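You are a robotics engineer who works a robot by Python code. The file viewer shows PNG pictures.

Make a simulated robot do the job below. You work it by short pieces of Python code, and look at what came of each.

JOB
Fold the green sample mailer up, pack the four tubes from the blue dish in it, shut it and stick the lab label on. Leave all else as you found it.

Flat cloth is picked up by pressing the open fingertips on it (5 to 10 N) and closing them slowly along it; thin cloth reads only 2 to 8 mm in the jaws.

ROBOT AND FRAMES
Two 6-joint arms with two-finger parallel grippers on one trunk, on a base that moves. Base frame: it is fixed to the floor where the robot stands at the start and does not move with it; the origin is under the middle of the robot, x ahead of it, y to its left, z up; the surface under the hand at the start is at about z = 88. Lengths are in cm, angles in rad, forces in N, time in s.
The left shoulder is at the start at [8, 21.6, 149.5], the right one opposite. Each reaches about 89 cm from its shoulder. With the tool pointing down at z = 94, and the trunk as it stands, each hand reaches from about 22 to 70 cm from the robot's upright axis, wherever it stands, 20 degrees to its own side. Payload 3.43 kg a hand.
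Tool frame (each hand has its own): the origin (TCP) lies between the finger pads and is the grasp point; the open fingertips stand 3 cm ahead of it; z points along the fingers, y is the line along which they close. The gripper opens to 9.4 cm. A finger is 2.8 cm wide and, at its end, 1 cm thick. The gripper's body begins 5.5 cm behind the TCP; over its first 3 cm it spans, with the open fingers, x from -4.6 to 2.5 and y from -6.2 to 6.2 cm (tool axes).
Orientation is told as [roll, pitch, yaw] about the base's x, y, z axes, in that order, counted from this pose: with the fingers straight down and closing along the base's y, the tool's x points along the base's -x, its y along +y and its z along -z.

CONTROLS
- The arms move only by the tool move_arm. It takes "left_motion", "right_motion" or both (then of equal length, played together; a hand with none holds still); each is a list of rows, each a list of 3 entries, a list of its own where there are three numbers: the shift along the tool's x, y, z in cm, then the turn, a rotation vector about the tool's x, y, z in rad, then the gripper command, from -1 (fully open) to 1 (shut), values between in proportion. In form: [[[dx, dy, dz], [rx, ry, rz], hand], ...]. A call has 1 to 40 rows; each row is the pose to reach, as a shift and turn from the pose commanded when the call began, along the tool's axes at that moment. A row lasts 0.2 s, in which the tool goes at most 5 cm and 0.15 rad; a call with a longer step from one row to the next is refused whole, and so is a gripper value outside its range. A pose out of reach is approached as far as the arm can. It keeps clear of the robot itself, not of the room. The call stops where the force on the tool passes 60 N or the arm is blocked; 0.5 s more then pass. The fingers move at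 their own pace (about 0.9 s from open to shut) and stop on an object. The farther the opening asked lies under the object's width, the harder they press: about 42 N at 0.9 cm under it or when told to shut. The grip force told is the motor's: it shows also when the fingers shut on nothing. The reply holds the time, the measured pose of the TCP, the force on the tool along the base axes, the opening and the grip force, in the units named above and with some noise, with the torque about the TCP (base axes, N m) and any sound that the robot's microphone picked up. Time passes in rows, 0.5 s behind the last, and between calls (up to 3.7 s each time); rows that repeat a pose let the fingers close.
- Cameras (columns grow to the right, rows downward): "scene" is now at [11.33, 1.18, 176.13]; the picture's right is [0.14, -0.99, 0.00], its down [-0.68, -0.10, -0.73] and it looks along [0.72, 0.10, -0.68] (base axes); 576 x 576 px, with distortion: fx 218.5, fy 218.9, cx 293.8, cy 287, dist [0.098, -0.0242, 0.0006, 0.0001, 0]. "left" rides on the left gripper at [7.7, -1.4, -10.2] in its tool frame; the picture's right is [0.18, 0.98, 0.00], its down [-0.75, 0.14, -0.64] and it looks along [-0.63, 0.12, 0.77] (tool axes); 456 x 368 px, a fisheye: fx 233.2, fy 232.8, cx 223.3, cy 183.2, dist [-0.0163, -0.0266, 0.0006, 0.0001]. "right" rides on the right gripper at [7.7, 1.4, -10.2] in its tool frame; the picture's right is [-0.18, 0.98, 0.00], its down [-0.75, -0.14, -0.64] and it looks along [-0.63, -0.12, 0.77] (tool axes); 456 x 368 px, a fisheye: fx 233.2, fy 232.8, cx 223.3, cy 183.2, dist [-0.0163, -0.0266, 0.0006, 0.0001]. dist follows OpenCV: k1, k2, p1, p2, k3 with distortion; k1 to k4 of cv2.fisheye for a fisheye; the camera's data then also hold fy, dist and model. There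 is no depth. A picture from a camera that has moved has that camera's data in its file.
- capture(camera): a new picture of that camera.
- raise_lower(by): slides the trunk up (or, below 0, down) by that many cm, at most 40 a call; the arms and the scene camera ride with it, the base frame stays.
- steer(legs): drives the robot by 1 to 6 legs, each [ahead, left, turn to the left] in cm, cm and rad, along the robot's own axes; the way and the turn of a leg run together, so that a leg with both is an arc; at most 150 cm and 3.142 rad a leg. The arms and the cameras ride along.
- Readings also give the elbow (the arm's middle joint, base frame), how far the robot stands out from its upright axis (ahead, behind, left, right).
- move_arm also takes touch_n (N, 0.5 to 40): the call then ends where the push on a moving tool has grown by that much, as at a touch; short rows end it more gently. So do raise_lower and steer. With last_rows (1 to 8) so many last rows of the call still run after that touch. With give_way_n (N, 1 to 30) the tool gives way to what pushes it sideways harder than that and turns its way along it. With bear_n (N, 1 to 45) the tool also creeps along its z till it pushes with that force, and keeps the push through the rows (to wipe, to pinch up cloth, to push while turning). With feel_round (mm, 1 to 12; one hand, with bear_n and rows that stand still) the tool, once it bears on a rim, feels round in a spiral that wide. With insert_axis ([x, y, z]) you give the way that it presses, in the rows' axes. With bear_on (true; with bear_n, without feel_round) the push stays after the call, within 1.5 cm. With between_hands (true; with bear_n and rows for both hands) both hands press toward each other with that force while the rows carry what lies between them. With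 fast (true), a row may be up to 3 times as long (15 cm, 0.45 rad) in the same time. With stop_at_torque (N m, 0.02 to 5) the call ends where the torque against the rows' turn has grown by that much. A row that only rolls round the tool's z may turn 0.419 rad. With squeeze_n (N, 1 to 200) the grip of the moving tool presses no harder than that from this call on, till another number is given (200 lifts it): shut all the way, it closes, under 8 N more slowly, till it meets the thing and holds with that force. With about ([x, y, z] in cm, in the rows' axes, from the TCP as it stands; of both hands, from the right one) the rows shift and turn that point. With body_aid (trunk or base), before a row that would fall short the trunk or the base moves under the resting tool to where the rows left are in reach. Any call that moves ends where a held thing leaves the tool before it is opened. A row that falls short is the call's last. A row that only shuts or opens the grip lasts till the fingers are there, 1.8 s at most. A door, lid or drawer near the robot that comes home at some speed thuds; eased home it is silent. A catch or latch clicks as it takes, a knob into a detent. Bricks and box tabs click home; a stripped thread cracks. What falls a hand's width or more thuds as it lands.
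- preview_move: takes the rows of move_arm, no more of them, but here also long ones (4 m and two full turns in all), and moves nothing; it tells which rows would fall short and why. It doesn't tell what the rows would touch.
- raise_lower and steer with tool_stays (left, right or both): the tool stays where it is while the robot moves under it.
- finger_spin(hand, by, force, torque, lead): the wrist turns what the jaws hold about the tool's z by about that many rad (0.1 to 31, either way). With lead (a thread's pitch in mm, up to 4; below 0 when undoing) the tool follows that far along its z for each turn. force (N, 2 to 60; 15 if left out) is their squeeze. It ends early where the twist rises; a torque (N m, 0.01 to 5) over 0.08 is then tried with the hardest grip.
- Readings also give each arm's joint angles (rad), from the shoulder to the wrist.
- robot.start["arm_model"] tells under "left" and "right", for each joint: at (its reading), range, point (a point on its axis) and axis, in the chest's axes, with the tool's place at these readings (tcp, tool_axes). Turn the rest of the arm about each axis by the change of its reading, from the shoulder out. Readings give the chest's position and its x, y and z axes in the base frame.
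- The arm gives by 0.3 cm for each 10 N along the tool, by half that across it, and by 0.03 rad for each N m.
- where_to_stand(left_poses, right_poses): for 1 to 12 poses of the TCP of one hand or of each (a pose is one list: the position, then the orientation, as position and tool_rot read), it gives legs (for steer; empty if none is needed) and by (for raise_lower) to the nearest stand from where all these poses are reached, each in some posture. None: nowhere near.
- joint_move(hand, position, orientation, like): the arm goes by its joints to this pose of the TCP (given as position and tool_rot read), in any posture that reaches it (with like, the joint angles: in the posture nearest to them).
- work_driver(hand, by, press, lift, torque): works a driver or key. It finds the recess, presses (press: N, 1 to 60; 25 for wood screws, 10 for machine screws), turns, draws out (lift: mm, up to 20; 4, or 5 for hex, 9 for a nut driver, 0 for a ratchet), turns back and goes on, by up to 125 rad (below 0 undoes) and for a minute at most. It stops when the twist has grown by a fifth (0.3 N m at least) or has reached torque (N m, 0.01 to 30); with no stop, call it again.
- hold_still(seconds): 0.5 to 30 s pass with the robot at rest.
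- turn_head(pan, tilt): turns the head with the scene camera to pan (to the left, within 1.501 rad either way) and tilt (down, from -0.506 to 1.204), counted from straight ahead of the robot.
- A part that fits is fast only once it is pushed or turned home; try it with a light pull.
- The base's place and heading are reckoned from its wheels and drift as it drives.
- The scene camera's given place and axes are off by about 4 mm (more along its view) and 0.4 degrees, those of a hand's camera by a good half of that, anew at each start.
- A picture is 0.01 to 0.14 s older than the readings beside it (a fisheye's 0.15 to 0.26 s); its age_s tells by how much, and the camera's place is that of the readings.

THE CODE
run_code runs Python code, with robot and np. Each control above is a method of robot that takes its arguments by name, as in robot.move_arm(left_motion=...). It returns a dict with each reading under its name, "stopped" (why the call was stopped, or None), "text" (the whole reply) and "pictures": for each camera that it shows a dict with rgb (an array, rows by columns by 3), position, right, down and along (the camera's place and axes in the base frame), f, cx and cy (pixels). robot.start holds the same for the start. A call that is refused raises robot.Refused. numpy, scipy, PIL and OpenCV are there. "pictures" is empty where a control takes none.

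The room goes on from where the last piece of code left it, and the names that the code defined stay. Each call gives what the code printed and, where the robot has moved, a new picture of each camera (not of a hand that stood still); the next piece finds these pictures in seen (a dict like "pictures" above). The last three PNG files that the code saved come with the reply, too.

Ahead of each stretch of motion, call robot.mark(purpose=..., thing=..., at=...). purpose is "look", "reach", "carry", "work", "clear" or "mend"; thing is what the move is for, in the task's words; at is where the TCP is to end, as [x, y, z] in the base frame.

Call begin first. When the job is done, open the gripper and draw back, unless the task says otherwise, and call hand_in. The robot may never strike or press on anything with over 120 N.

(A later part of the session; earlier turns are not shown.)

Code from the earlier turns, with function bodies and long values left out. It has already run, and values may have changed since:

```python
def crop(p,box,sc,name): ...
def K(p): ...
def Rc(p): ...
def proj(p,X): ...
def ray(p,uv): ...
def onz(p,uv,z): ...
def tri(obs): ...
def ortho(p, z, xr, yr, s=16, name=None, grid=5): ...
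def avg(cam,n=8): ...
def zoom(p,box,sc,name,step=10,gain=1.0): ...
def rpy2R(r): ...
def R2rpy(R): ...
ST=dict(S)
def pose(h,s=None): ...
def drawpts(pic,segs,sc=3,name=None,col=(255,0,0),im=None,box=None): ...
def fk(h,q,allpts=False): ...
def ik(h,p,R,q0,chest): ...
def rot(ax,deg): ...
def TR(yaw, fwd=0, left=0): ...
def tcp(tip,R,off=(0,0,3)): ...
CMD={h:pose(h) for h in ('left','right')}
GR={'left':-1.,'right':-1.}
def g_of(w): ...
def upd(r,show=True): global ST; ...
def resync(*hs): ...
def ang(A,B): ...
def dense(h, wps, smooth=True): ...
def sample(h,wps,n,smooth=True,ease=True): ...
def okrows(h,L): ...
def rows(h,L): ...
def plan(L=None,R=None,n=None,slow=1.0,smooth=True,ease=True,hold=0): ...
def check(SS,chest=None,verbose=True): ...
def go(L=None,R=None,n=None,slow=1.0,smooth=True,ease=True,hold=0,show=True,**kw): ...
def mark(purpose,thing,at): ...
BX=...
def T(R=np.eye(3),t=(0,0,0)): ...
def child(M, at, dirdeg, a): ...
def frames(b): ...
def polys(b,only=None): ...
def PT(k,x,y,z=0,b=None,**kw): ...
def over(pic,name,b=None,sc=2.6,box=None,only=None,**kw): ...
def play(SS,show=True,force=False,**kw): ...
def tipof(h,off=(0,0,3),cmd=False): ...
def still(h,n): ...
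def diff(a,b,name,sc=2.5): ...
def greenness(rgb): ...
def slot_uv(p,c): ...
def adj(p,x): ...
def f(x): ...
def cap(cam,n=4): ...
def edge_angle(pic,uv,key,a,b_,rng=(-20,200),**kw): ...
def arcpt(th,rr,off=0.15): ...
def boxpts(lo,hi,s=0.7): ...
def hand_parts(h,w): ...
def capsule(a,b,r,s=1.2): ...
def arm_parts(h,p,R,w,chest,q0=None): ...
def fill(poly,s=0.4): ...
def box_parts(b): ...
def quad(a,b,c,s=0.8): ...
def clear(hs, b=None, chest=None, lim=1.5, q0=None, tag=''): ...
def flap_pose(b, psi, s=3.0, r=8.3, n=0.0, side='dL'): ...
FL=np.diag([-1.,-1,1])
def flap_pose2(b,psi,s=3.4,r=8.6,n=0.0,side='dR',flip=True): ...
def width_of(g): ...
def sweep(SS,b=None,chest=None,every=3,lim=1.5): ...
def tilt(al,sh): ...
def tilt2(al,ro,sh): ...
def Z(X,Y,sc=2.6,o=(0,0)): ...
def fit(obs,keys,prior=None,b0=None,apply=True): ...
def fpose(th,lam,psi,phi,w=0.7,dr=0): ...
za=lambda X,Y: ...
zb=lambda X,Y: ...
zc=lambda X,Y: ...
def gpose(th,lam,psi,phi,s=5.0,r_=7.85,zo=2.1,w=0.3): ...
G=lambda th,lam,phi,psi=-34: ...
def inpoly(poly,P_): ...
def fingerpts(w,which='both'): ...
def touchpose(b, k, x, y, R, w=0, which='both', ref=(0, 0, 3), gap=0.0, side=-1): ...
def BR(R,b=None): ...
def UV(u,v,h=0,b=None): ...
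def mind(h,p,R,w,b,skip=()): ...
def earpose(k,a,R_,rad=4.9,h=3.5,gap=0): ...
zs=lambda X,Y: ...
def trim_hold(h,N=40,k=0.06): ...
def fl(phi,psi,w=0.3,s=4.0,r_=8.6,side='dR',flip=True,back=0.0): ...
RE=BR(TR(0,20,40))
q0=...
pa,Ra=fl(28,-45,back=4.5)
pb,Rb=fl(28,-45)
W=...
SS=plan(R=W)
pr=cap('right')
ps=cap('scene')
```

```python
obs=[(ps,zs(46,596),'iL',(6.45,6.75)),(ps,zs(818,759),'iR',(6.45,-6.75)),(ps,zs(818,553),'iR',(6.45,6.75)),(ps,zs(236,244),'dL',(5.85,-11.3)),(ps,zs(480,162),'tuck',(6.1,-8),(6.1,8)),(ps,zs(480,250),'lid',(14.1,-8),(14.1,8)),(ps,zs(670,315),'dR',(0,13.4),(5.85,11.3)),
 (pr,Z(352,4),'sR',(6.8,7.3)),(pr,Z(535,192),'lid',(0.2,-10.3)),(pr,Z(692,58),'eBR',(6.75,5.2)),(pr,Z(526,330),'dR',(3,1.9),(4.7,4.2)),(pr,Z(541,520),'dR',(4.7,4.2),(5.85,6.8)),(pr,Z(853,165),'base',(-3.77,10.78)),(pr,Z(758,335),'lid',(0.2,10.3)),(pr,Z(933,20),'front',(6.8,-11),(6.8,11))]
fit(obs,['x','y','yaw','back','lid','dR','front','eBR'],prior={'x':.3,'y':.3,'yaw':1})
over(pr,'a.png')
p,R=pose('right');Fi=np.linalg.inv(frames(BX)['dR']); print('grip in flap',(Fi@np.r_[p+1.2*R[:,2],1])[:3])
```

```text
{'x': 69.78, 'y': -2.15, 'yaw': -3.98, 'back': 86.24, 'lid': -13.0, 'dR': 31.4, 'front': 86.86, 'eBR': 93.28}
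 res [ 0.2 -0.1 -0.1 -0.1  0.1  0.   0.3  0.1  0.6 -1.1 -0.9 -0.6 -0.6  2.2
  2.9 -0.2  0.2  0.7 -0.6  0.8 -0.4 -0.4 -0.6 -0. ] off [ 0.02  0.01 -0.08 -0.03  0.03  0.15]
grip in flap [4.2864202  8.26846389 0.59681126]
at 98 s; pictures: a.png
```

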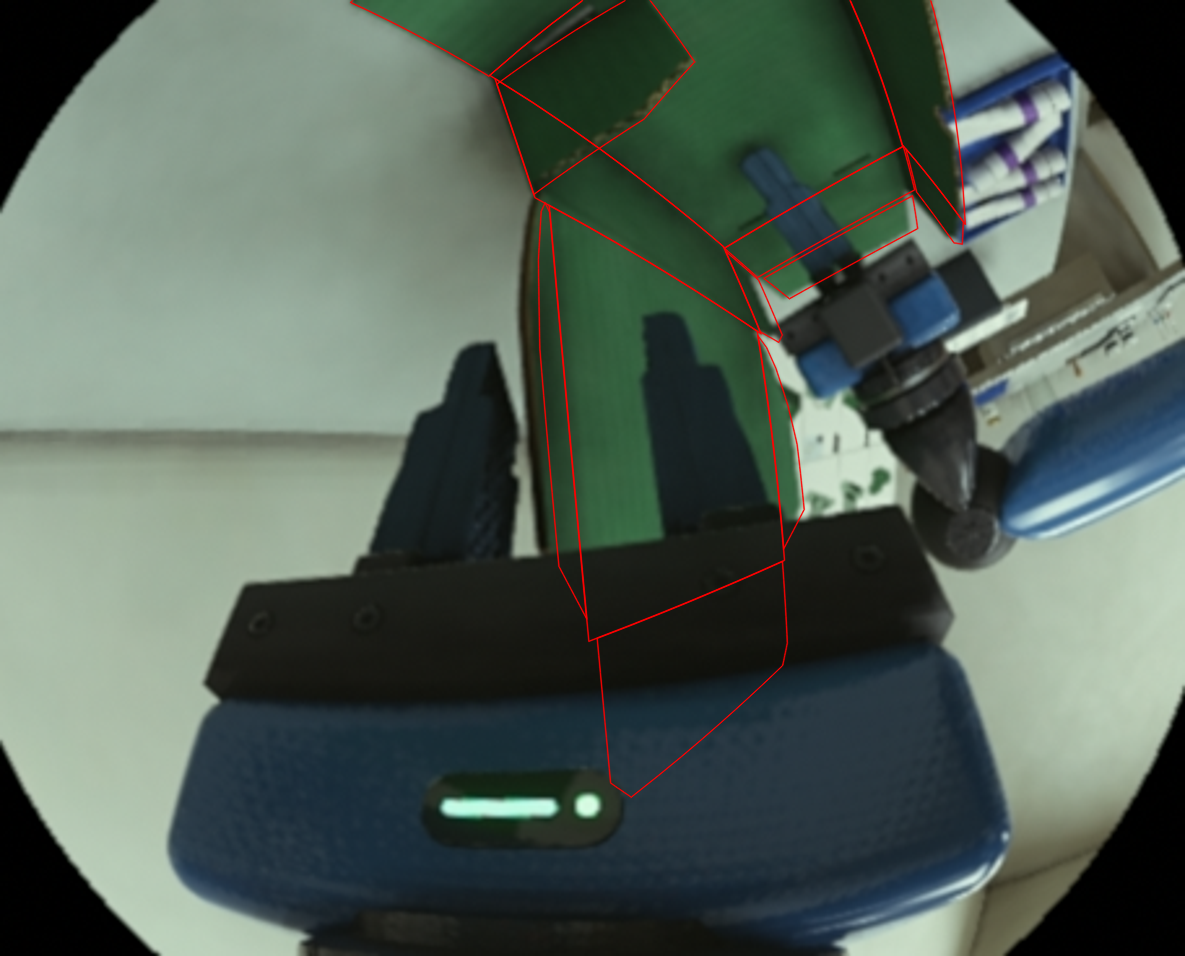

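```python
BX.update(front=85)
def fl2(phi,th,back=0): 
    b=dict(BX,dR=phi,back=th); p,R=flap_pose(b,-44,4.29,8.27,0,'dR'); return p-(1.2+back)*R[:,2],R@FL
p,R=fl2(29,89)
S1=plan(R=[(p,R,0.7)],n=2)['right']+[(p,R,1)]*3
CM=CMD['right']; CMD['right']=(p,R); gs=GR['right']; GR['right']=1
S2=plan(R=[fl2(15,90),fl2(-4,90)],n=6,hold=1)['right']; CMD['right']=CM; GR['right']=gs
SS={'right':S1+S2}; check(SS)
mark('mend','green sample mailer',S2[-1][0])
r=play(SS)
p,R=CMD['right']; g=g_of(4)
mark('clear','green sample mailer',p-5*R[:,2])
r=play({'right':[(p,R,g),(p,R,g),(p-1.5*R[:,2],R,g),(p-3.8*R[:,2]+[-0.3,0,0],R,g),(p-5.5*R[:,2]+[-1,0,0],R,g)]})
pr=cap('right'); ps=cap('scene'); BX.update(dR=8,back=89)
over(pr,'a.png'); over(ps,'c.png',box=(215,270,400,410),sc=6)
```

```text
right rows 12 err 0.00 margin 0.41 jump 0.26 elbow 116.9 q [-0.01  0.9   0.    0.45  0.82 -1.56 -1.57]
t 101.2 stopped: None chest [12.97, -12.38, 147.92]
  left [71.23, 2.85, 91.6] [ 0.018 -0.349 -1.501] F [-1.8, 2.9, 42.3] T [0.19, 0.09, 0.02] w 0.0 gf 32.5
  right [78.56, -18.22, 103.58] [ 0.336 -0.798  1.329] F [0.2, -4.6, 0.3] T [0.08, 0.0, -0.08] w 0.67 gf 42.4
  | right joints allow a turn about the tool's z of: [4.712, -1.396]
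t 104.1 stopped: None chest [12.91, -12.28, 147.86]
  left [71.23, 2.86, 91.6] [ 0.018 -0.35  -1.503] F [-0.6, 0.9, 41.6] T [0.17, 0.02, 0.01] w 0.0 gf 32.3
  right [78.38, -22.08, 107.39] [ 0.327 -0.792  1.335] F [-0.7, 0.2, 1.2] T [0.02, 0.0, 0.02] w 4.01 gf 0.2
  | right joints allow a turn about the tool's z of: [4.363, -1.396]
at 104 s; pictures: scene, right, a.png, c.png
```

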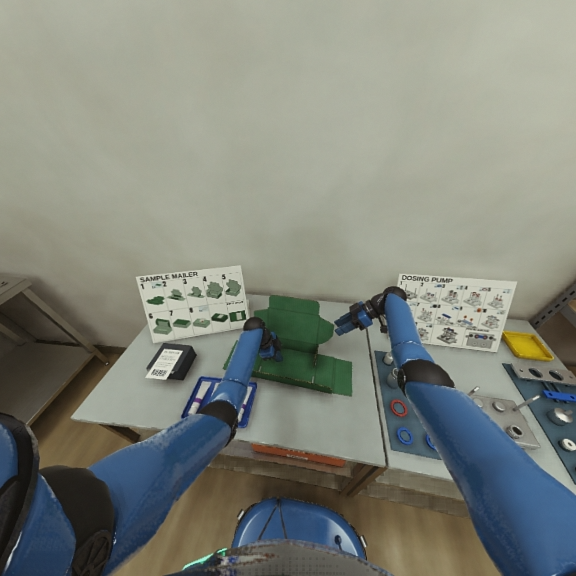

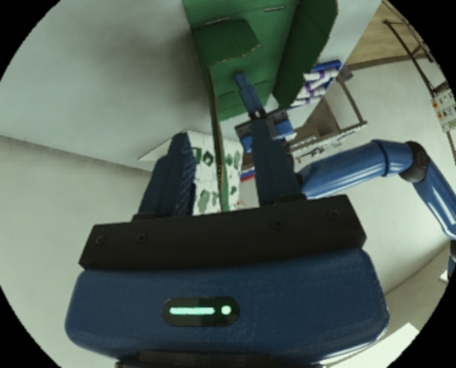

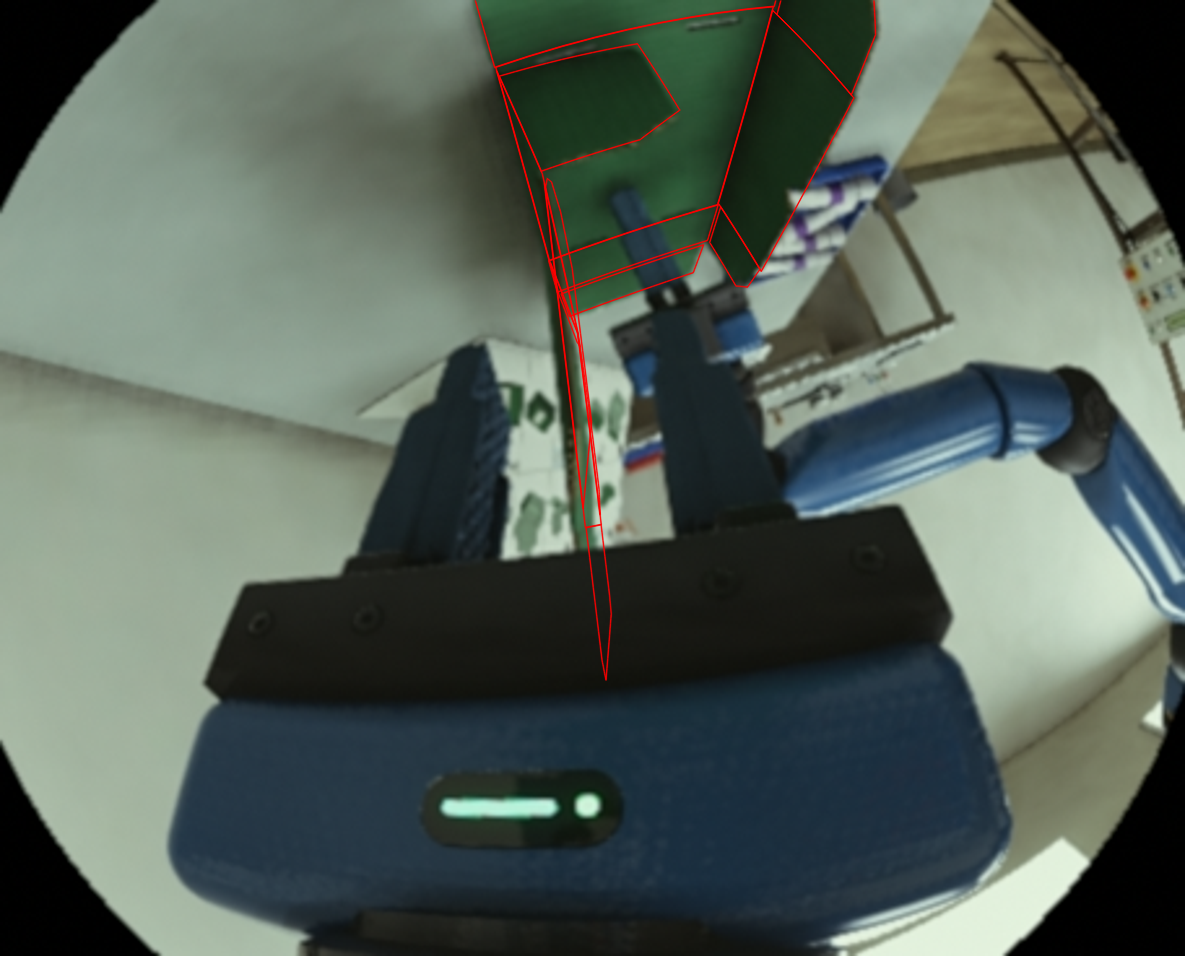

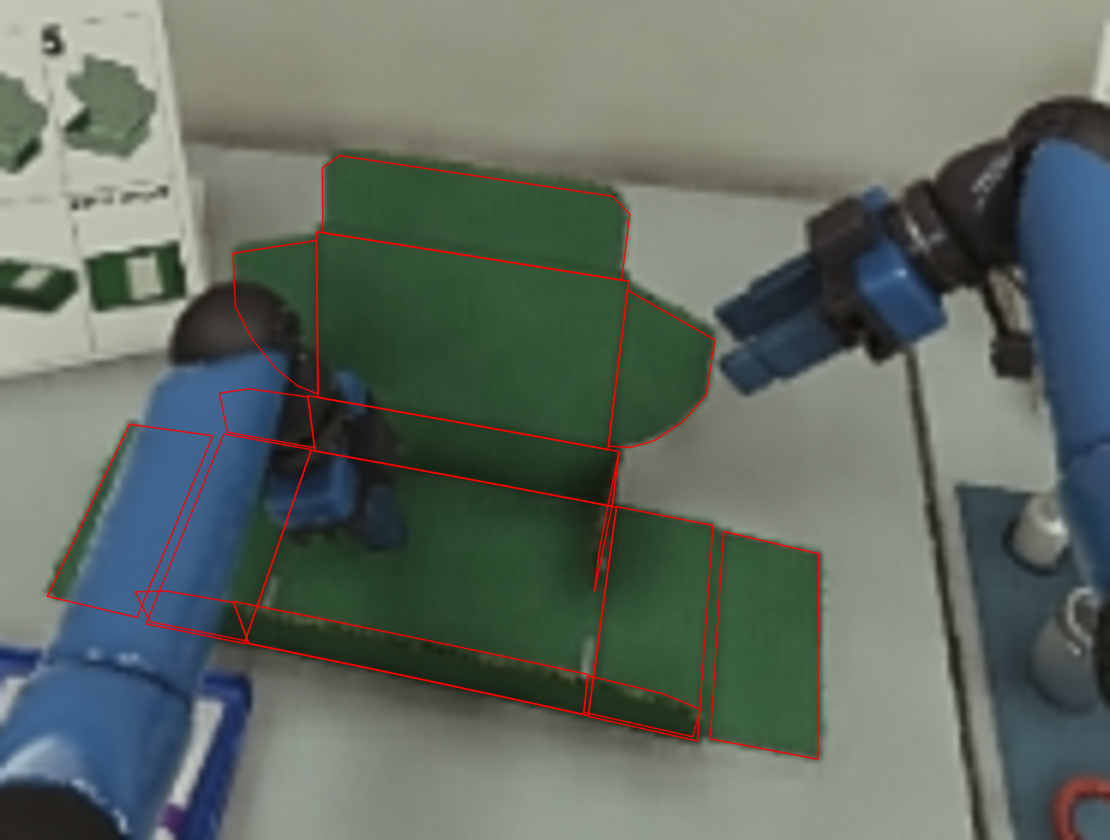

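```python
BX.update(dR=4,eBR=94)
RE2=BR(TR(0,9,30))
AS=(0,20,45,70,95,118,139)
W=[earpose('eFR',a,RE2,5.0,2.4) for a in AS]; q0=None
for a,w in zip(AS,W): q0=clear({'right':(*w,0)},dict(BX,eFR=a),q0=q0,tag=str(a),lim=1.6)
p0=earpose('eFR',0,RE2,5.0,2.4,gap=0.9)[0]
SS=plan(R=[([70,-26,103],BR(TR(45,12,40)),0.7),(p0+[-1,-3.5,4],BR(TR(8,10,32)),1),(p0,RE2,1)]); check(SS); sweep(SS,BX,every=2)
```

```text
0 R e0.0 m0.62; R.f+/eFR 0.2; R.f-/eFR 0.2
20 R e0.0 m0.61; R.f+/eFR 0.2; R.f-/eFR 0.4
45 R e0.0 m0.62; R.f+/eFR 0.2; R.f-/eFR 0.7
70 R e0.0 m0.64; R.f+/eFR 0.2; R.f-/eFR 0.8
95 R e0.0 m0.67; R.f+/eFR 0.2; R.f-/eFR 0.9
118 R e0.0 m0.69; R.f+/eFR 0.1; R.f+/eBR 1.5; R.f-/eFR 0.8; R.f-/eBR 1.5
139 R e0.0 m0.71; R.f+/eFR 0.1; R.f-/eFR 0.6
right rows 13 err 0.00 margin 0.26 jump 0.18 elbow 111.4 q [-0.15 -0.05  0.    1.71  0.47 -1.38  0.24]
0 L e0.0 m0.52; R e0.0 m0.26; L.f+/table 0.3; L.f+/base 0.2; L.f-/table 0.3; L.f-/base 0.2
2 L e0.0 m0.52; R e0.0 m0.28; L.f+/table 0.3; L.f+/base 0.2; L.f-/table 0.3; L.f-/base 0.2
4 L e0.0 m0.52; R e0.0 m0.35; L.f+/table 0.3; L.f+/base 0.2; L.f-/table 0.3; L.f-/base 0.2
6 L e0.0 m0.52; R e0.0 m0.42; L.f+/table 0.3; L.f+/base 0.2; L.f-/table 0.3; L.f-/base 0.2
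8 L e0.0 m0.52; R e0.0 m0.42; L.f+/table 0.3; L.f+/base 0.2; L.f-/table 0.3; L.f-/base 0.2
10 L e0.0 m0.52; R e0.0 m0.50; L.f+/table 0.3; L.f+/base 0.2; L.f-/table 0.3; L.f-/base 0.2
12 L e0.0 m0.52; R e0.0 m0.62; L.f+/table 0.3; L.f+/base 0.2; L.f-/table 0.3; L.f-/base 0.2; R.f+/eFR 1.0; R.f-/eFR 1.1
at 104 s; pictures: none, as the robot has not moved
```

```python
mark('reach','green sample mailer',p0)
r=play(SS,show=False)
mark('work','green sample mailer',W[-1][0])
r=go(R=W,n=14,hold=1,touch_n=7)
pr=cap('right'); ps=cap('scene')
over(pr,'a.png',eFR=137); over(ps,'c.png',box=(215,270,400,410),sc=6,eFR=137)
```

```text
t 114.2 stopped: None chest [12.91, -12.29, 147.86]
  left [71.23, 2.85, 91.6] [ 0.018 -0.35  -1.503] F [-1.1, 2.1, 40.7] T [0.15, 0.02, 0.02] w 0.0 gf 32.7
  right [65.84, -11.99, 93.57] [ 0.525 -0.135 -0.146] F [0.7, -0.5, 0.9] T [0.01, 0.02, 0.02] w 0.01 gf 32.6
  | right joints allow a turn about the tool's z of: [2.618, -3.316]
at 114 s; pictures: scene, right, a.png, c.png
```

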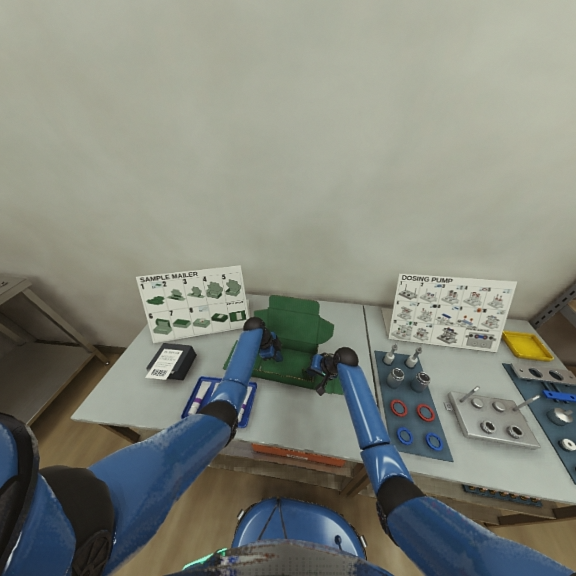

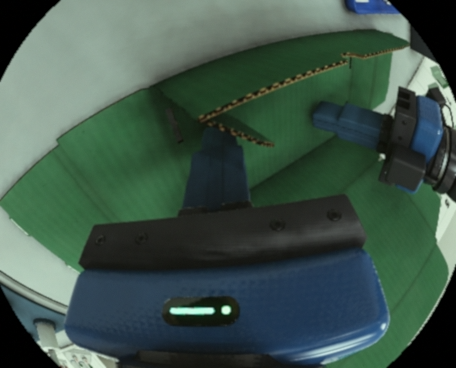

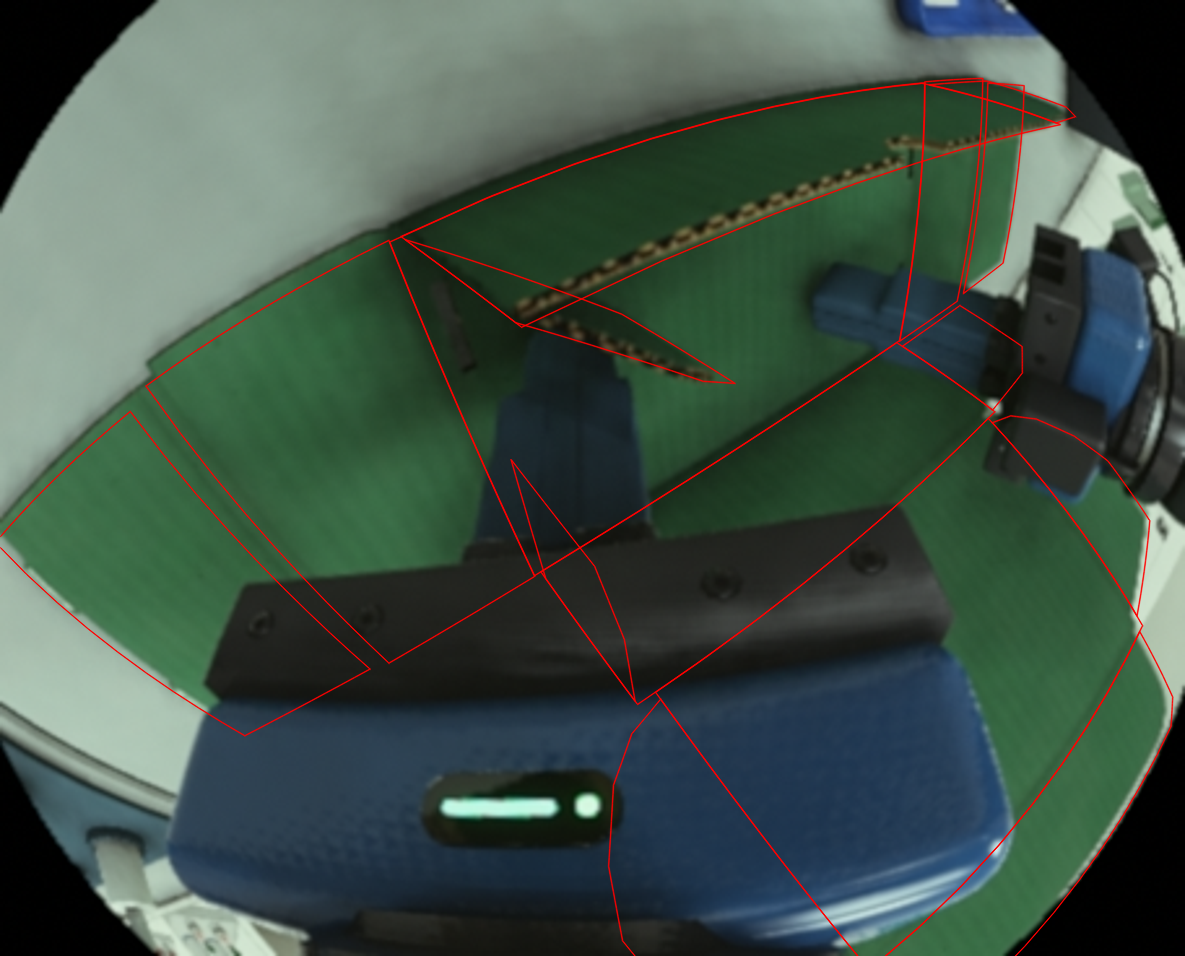

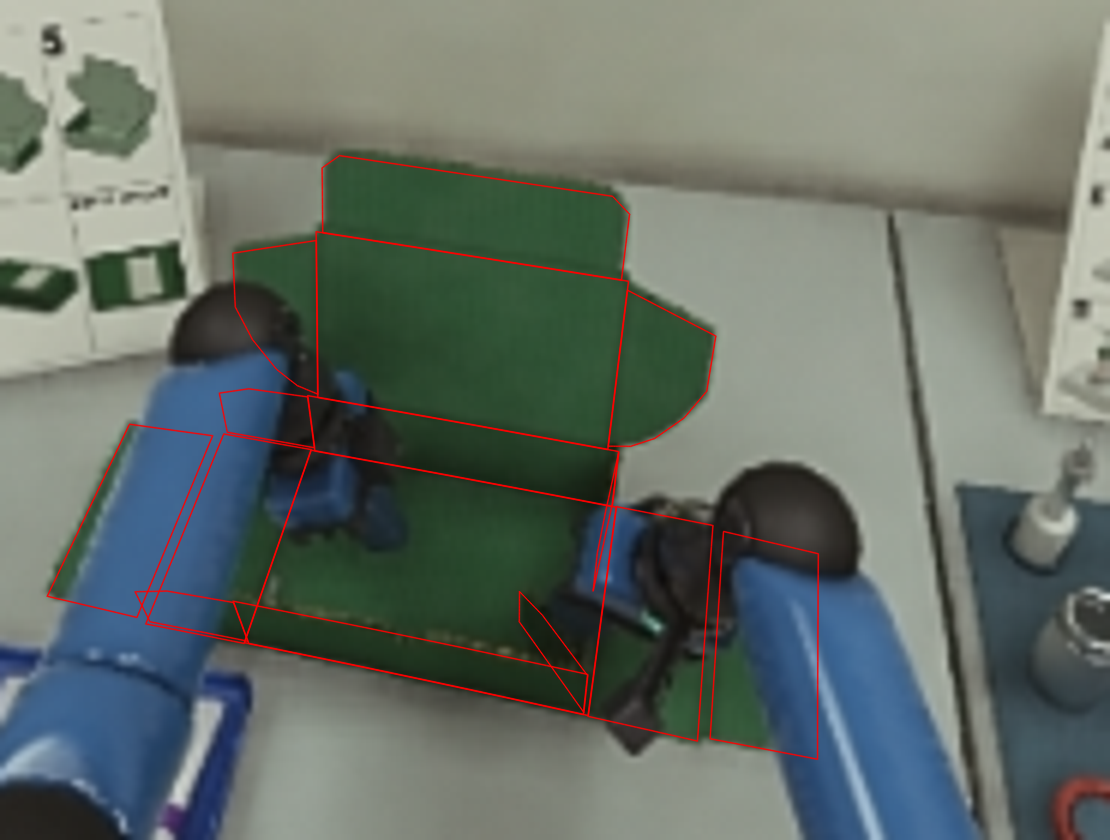

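```python
BX.update(eFR=94)
RS=BR(TR(0,0,3)); OUTR=np.array([0,-4.7,3.])
pS=tcp(UV(0,-26.2,1.2),RS,OUTR)
W=[earpose('eFR',112,RE2,5.0,2.6),(earpose('eFR',88,RE2,5.2,3.2,gap=0.7)[0],RE2,1),(UV(-1.2,-18,7.5),BR(TR(0,5,17)),0.3),(pS+[0,0,1.5],RS,-1),(pS,RS,-1)]
SS=plan(R=W,n=11); check(SS); sweep(SS,BX,every=2,lim=1.0)
mark('reach','green sample mailer',pS)
r=play(SS)
pr=cap('right'); ps=cap('scene')
over(pr,'a.png'); over(ps,'c.png',box=(215,270,400,410),sc=6)
```

```text
right rows 11 err 0.00 margin 0.36 jump 0.08 elbow 112.9 q [-0.19  0.36  0.    1.25  0.05 -1.6   0.26]
0 L e0.0 m0.52; R e0.0 m0.70; L.f+/table 0.3; L.f+/base 0.2; L.f-/table 0.3; L.f-/base 0.2; R.f+/eFR 0.1; R.f-/eFR 0.1
2 L e0.0 m0.52; R e0.0 m0.59; L.f+/table 0.3; L.f+/base 0.2; L.f-/table 0.3; L.f-/base 0.2
4 L e0.0 m0.52; R e0.0 m0.46; L.f+/table 0.3; L.f+/base 0.2; L.f-/table 0.3; L.f-/base 0.2
6 L e0.0 m0.52; R e0.0 m0.39; L.f+/table 0.3; L.f+/base 0.2; L.f-/table 0.3; L.f-/base 0.2
8 L e0.0 m0.52; R e0.0 m0.36; L.f+/table 0.3; L.f+/base 0.2; L.f-/table 0.3; L.f-/base 0.2
10 L e0.0 m0.52; R e0.0 m0.41; L.f+/table 0.3; L.f+/base 0.2; L.f-/table 0.3; L.f-/base 0.2
t 116.8 stopped: None chest [12.9, -12.29, 147.86]
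  left [71.23, 2.85, 91.6] [ 0.018 -0.35  -1.503] F [-0.9, 1.0, 41.2] T [0.15, 0.02, 0.0] w 0.0 gf 33.0
  right [68.21, -23.63, 92.48] [ 0.058  0.001 -0.063] F [0.1, -0.6, 0.1] T [0.0, 0.0, 0.0] w 9.38 gf 0.0
  | right joints allow a turn about the tool's z of: [2.618, -3.142]
at 117 s; pictures: scene, right, a.png, c.png
```

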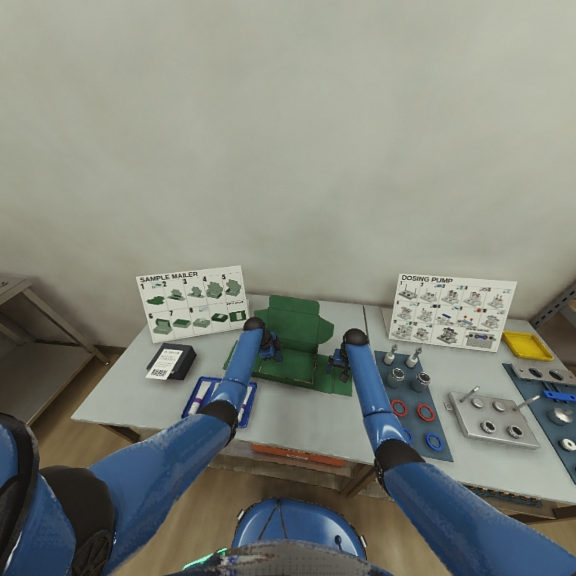

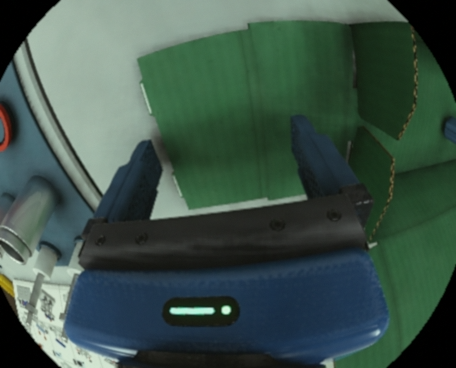

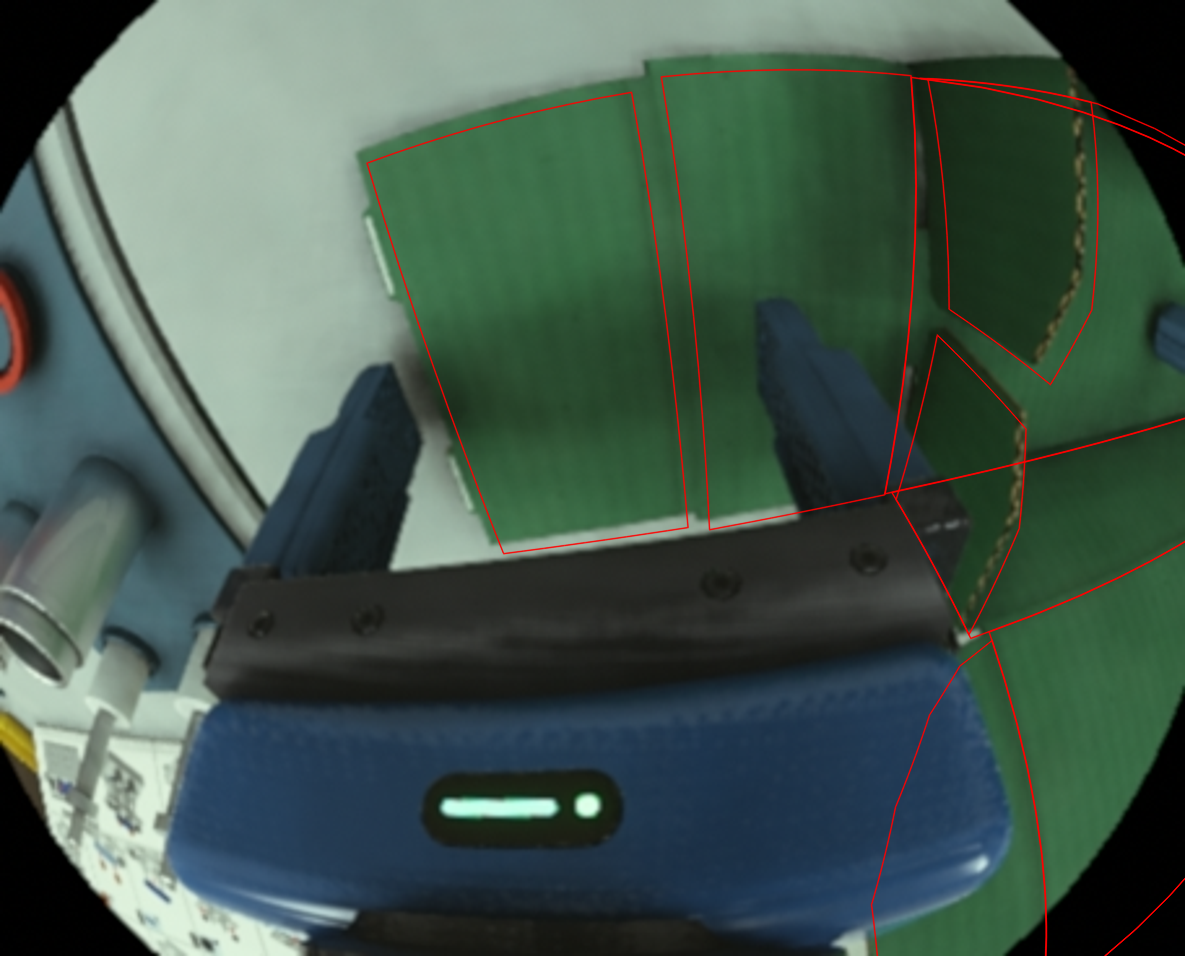

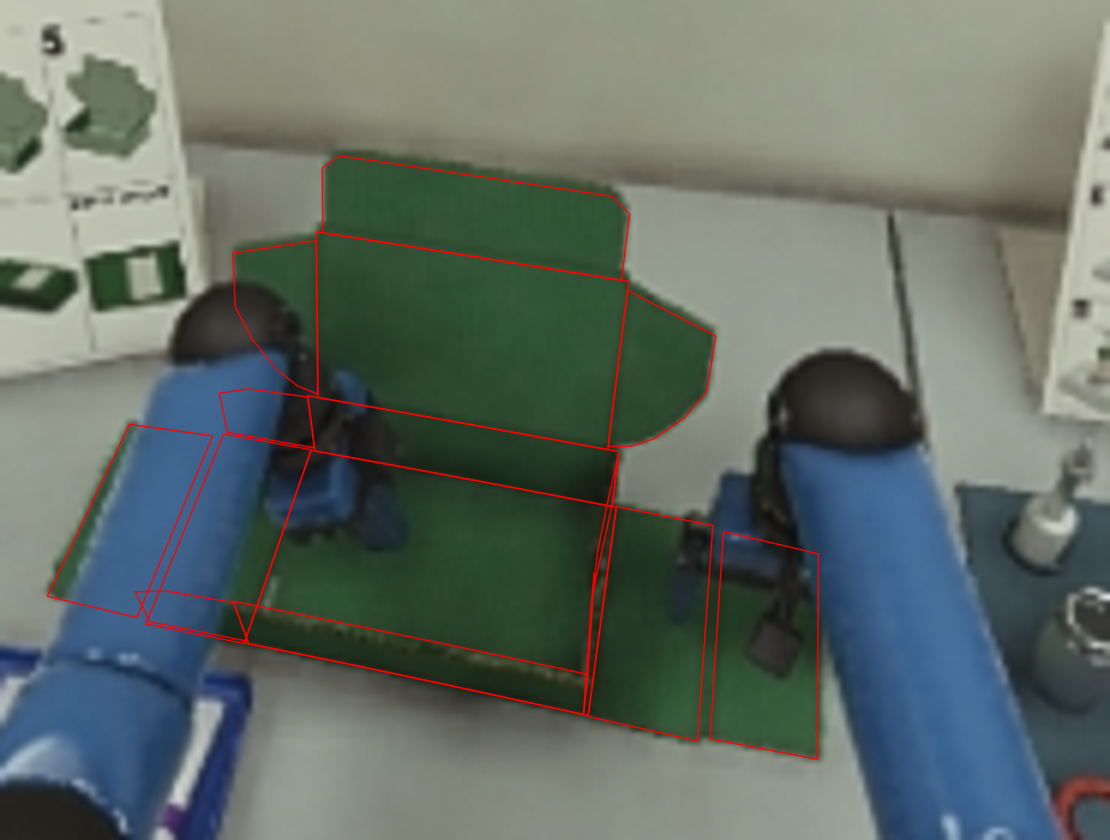

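```python
eu=rot('z',BX['yaw'])@[1,0,0]; ev=rot('z',BX['yaw'])@[0,1,0]; ez=np.array([0,0,1.])
p,R=CMD['right']
mark('work','green sample mailer',p+0.7*ev-1.2*ez)
r=go(R=[(p-0.3*eu-0.7*ez,R),(p-0.3*eu-1.8*ez,R)],n=8,ease=False,smooth=False,touch_n=3)
print(tipof('right',OUTR).round(2))
p,R=CMD['right']
r=go(R=[(p+1.4*ev,R)],n=8,ease=False,smooth=False,touch_n=3.5)
print(tipof('right',OUTR).round(2), (np.linalg.inv(frames(BX)['base'])@np.r_[tipof('right',OUTR),1]).round(2))
p,R=CMD['right']; P0=p.copy()
r=play({'right':[(p+0.05*ev-0.4*ez,R,-1),(p+0.1*ev-0.4*ez,R,-1),(p+0.4*ev-0.4*ez,R,-1)]+[(p+0.62*ev-0.4*ez,R,-1)]*2})
print(tipof('right',OUTR).round(2))
pr=cap('right'); zoom(pr,(100,60,220,220),6,'a.png',gain=1.5)
```

```text
t 118.6 stopped: stopped in row 7 (right hand): the force on the tool changed by as much as was asked; the commanded pose now lies on the row's line, as far along as the tool got chest [12.91, -12.29, 147.85]
  left [71.23, 2.85, 91.6] [ 0.018 -0.35  -1.503] F [-0.4, 0.7, 41.2] T [0.18, 0.05, 0.0] w 0.0 gf 32.7
  right [67.88, -23.74, 91.25] [ 0.057  0.001 -0.063] F [-0.6, 0.2, 0.1] T [-0.02, 0.01, 0.0] w 9.38 gf 0.0
  | right joints allow a turn about the tool's z of: [2.618, -3.142] | stopped in row 7 (right hand): the force on the tool changed by as much as was asked; the commanded pose now lies on the row's line, as far along as the tool got
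[ 67.59 -28.25  87.99]
t 120.1 stopped: stopped in row 5 (right hand): the force on the tool changed by as much as was asked; the commanded pose now lies on the row's line, as far along as the tool got chest [12.9, -12.28, 147.86]
  left [71.23, 2.85, 91.61] [ 0.018 -0.35  -1.503] F [0.5, 1.4, 41.0] T [0.15, 0.02, 0.0] w 0.0 gf 32.6
  right [67.92, -23.18, 91.24] [ 0.057  0.    -0.063] F [0.0, 0.0, 0.1] T [-0.06, -0.02, 0.04] w 9.38 gf 0.1
  | right joints allow a turn about the tool's z of: [2.618, -3.142] | stopped in row 5 (right hand): the force on the tool changed by as much as was asked; the commanded pose now lies on the row's line, as far along as the tool got
[ 67.64 -27.69  87.98] [ -0.37 -25.63  -0.3    1.  ]
t 121.1 stopped: None chest [12.74, -12.52, 147.97]
  left [71.22, 2.84, 91.6] [ 0.021 -0.346 -1.503] F [0.6, 3.5, 41.3] T [0.23, 0.02, -0.02] w 0.0 gf 32.6
  right [67.9, -23.07, 91.18] [ 0.028  0.    -0.074] F [-2.5, -10.5, 9.1] T [-0.84, 0.1, -0.12] w 9.4 gf 2.1
  | right joints allow a turn about the tool's z of: [2.618, -3.142]
[ 67.56 -27.67  88.05]
at 121 s; pictures: scene, right, a.png
```

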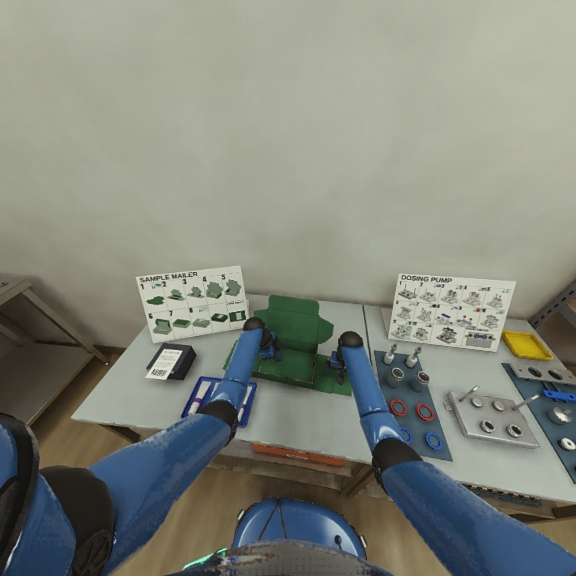

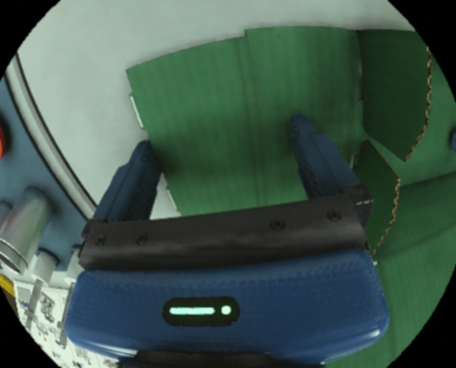

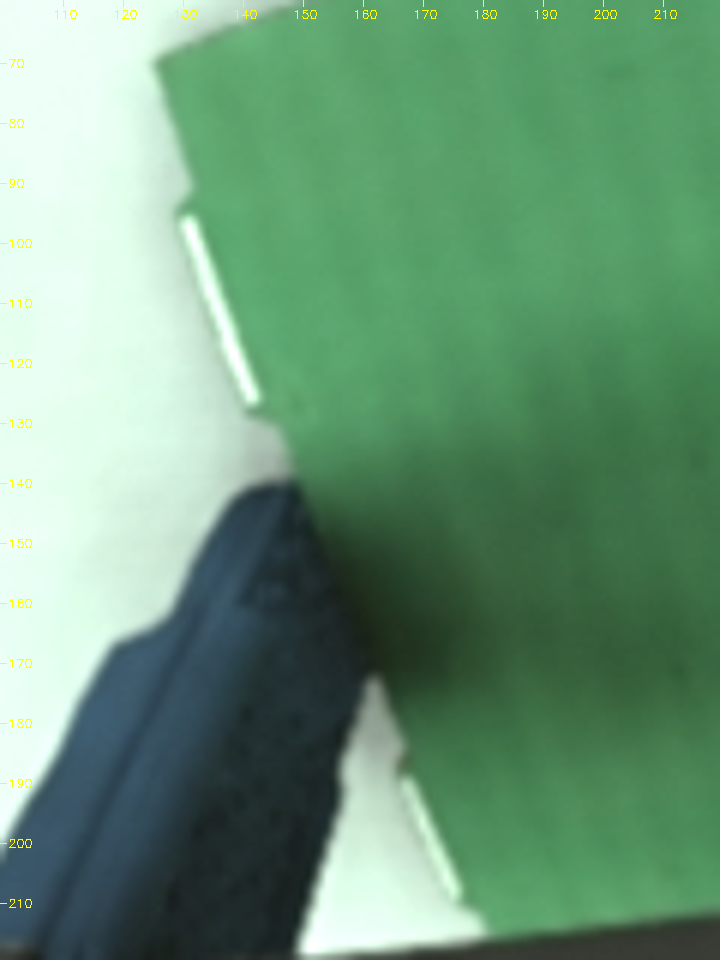

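```python
R=CMD['right'][1]
def inarc(P0,inw,ph,pre):
    a=np.radians(ph); a1=0.45*a
    return P0+inw*(7.2-0.75*np.cos(a1)-(6.45-pre)*np.cos(a))+ez*(0.75*np.sin(a1)+(6.45-pre)*np.sin(a)-0.08)
Lr=[(P0+0.72*ev-0.18*ez,R,-1)]+[(inarc(P0,ev,ph,pre),R,-1) for ph,pre in ((9,0.75),(22,0.75),(36,0.72),(50,0.68),(64,0.62),(76,0.58),(82,0.55))]
Lr+=[Lr[-1]]
mark('work','green sample mailer',Lr[-1][0])
r=play({'right':Lr}); print((np.linalg.inv(frames(BX)['base'])@np.r_[tipof('right',OUTR),1]).round(2))
pr=cap('right'); ps=cap('scene')
over(pr,'a.png',iR=80); over(ps,'c.png',box=(215,270,400,410),sc=6,iR=80)
```

```text
t 123.2 stopped: None chest [12.81, -12.3, 148.11]
  left [71.23, 2.86, 91.6] [ 0.02  -0.352 -1.5  ] F [-0.7, 0.4, 41.8] T [0.12, 0.05, 0.0] w 0.0 gf 32.1
  right [68.39, -17.31, 97.58] [ 0.053  0.002 -0.072] F [0.1, -2.1, 1.6] T [-0.09, -0.03, 0.04] w 9.36 gf 0.9
  | right joints allow a turn about the tool's z of: [2.618, -3.316]
[ -0.35 -19.75   6.06   1.  ]
at 123 s; pictures: scene, right, a.png, c.png
```

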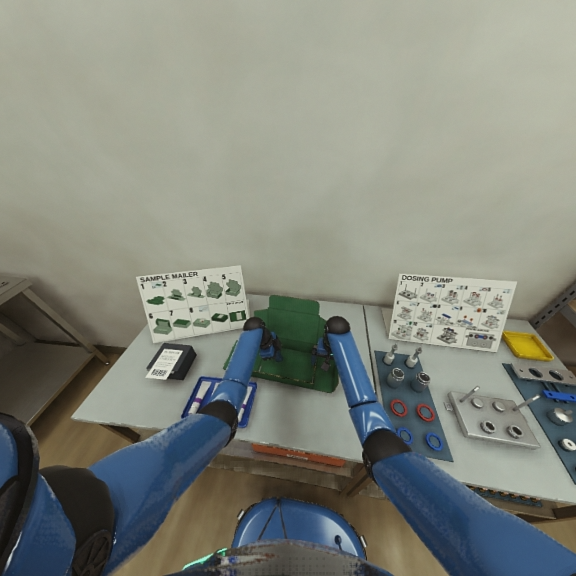

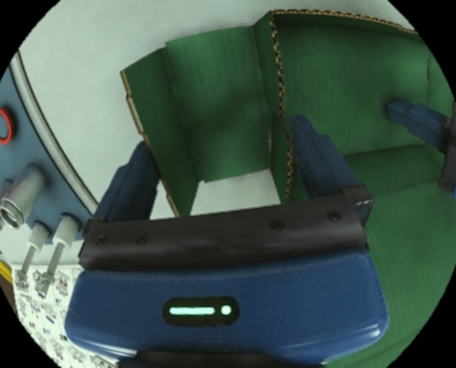

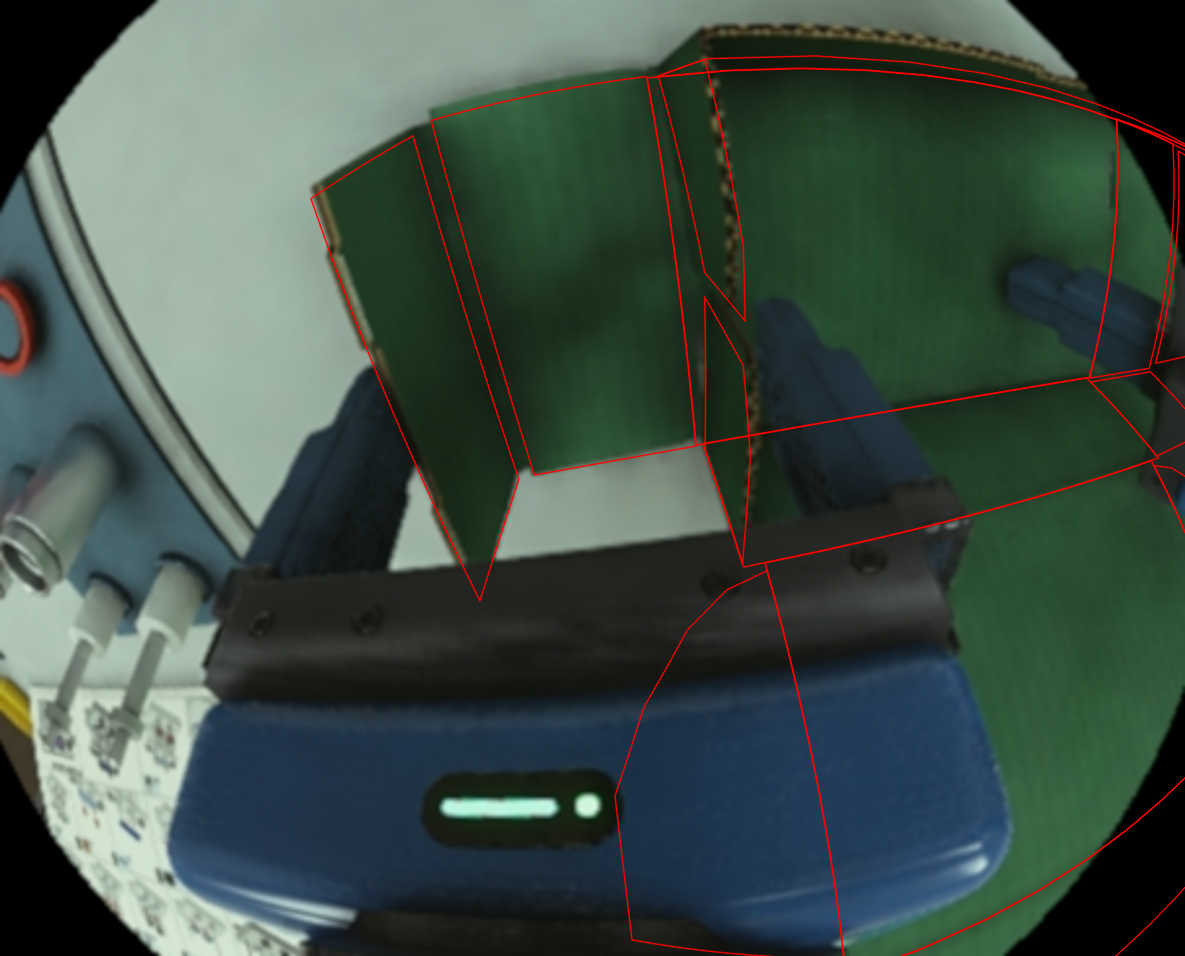

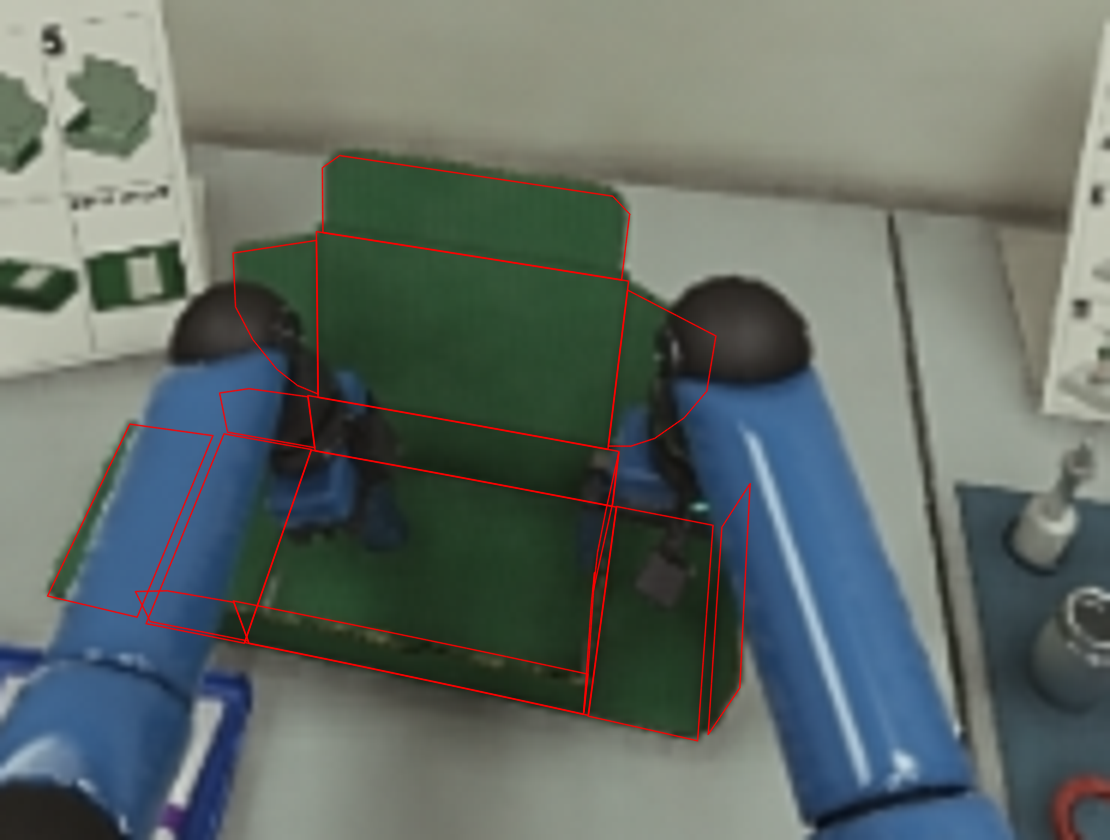

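```python
import inspect
sc=cap('scene'); r_=cap('right'); l_=cap('left')
zoom(sc,(215,250,420,420),5,'a.png',step=20)
zoom(r_,(0,0,456,368),2.4,'b.png',step=50)
zoom(l_,(0,0,456,368),2.4,'c.png',step=50)
import dis
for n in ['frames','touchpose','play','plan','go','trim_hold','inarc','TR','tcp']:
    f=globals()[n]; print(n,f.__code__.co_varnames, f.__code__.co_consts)
print(ST.keys())
```

```text
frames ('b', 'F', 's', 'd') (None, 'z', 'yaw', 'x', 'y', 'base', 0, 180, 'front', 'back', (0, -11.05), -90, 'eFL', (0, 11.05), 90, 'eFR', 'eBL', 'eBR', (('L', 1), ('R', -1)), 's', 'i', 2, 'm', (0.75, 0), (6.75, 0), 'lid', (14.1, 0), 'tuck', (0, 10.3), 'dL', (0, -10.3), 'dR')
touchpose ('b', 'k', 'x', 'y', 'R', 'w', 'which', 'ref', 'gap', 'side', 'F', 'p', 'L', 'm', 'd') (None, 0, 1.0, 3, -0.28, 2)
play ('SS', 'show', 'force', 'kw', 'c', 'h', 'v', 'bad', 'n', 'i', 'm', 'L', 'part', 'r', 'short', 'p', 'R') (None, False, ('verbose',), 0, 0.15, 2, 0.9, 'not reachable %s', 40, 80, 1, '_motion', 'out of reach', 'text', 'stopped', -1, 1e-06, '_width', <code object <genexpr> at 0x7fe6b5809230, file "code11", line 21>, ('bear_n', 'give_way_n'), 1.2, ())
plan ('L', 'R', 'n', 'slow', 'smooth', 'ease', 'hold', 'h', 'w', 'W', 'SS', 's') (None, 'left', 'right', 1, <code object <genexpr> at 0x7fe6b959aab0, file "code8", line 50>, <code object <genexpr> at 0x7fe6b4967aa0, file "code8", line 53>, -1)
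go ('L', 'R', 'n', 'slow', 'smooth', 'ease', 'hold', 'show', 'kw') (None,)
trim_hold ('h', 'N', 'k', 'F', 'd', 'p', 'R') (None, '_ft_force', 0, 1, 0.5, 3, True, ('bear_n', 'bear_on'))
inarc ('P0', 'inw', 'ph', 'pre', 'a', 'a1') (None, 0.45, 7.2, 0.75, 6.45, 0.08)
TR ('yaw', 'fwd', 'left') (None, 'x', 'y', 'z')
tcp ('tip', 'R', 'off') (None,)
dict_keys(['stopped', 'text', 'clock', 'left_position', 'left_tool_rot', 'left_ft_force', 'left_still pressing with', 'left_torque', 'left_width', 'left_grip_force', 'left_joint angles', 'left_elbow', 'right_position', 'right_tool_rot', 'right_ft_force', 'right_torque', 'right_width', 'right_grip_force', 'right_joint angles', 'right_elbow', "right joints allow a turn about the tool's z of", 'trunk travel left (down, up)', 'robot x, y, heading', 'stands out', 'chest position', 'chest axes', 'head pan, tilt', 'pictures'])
at 123 s; pictures: a.png, b.png, c.png
```

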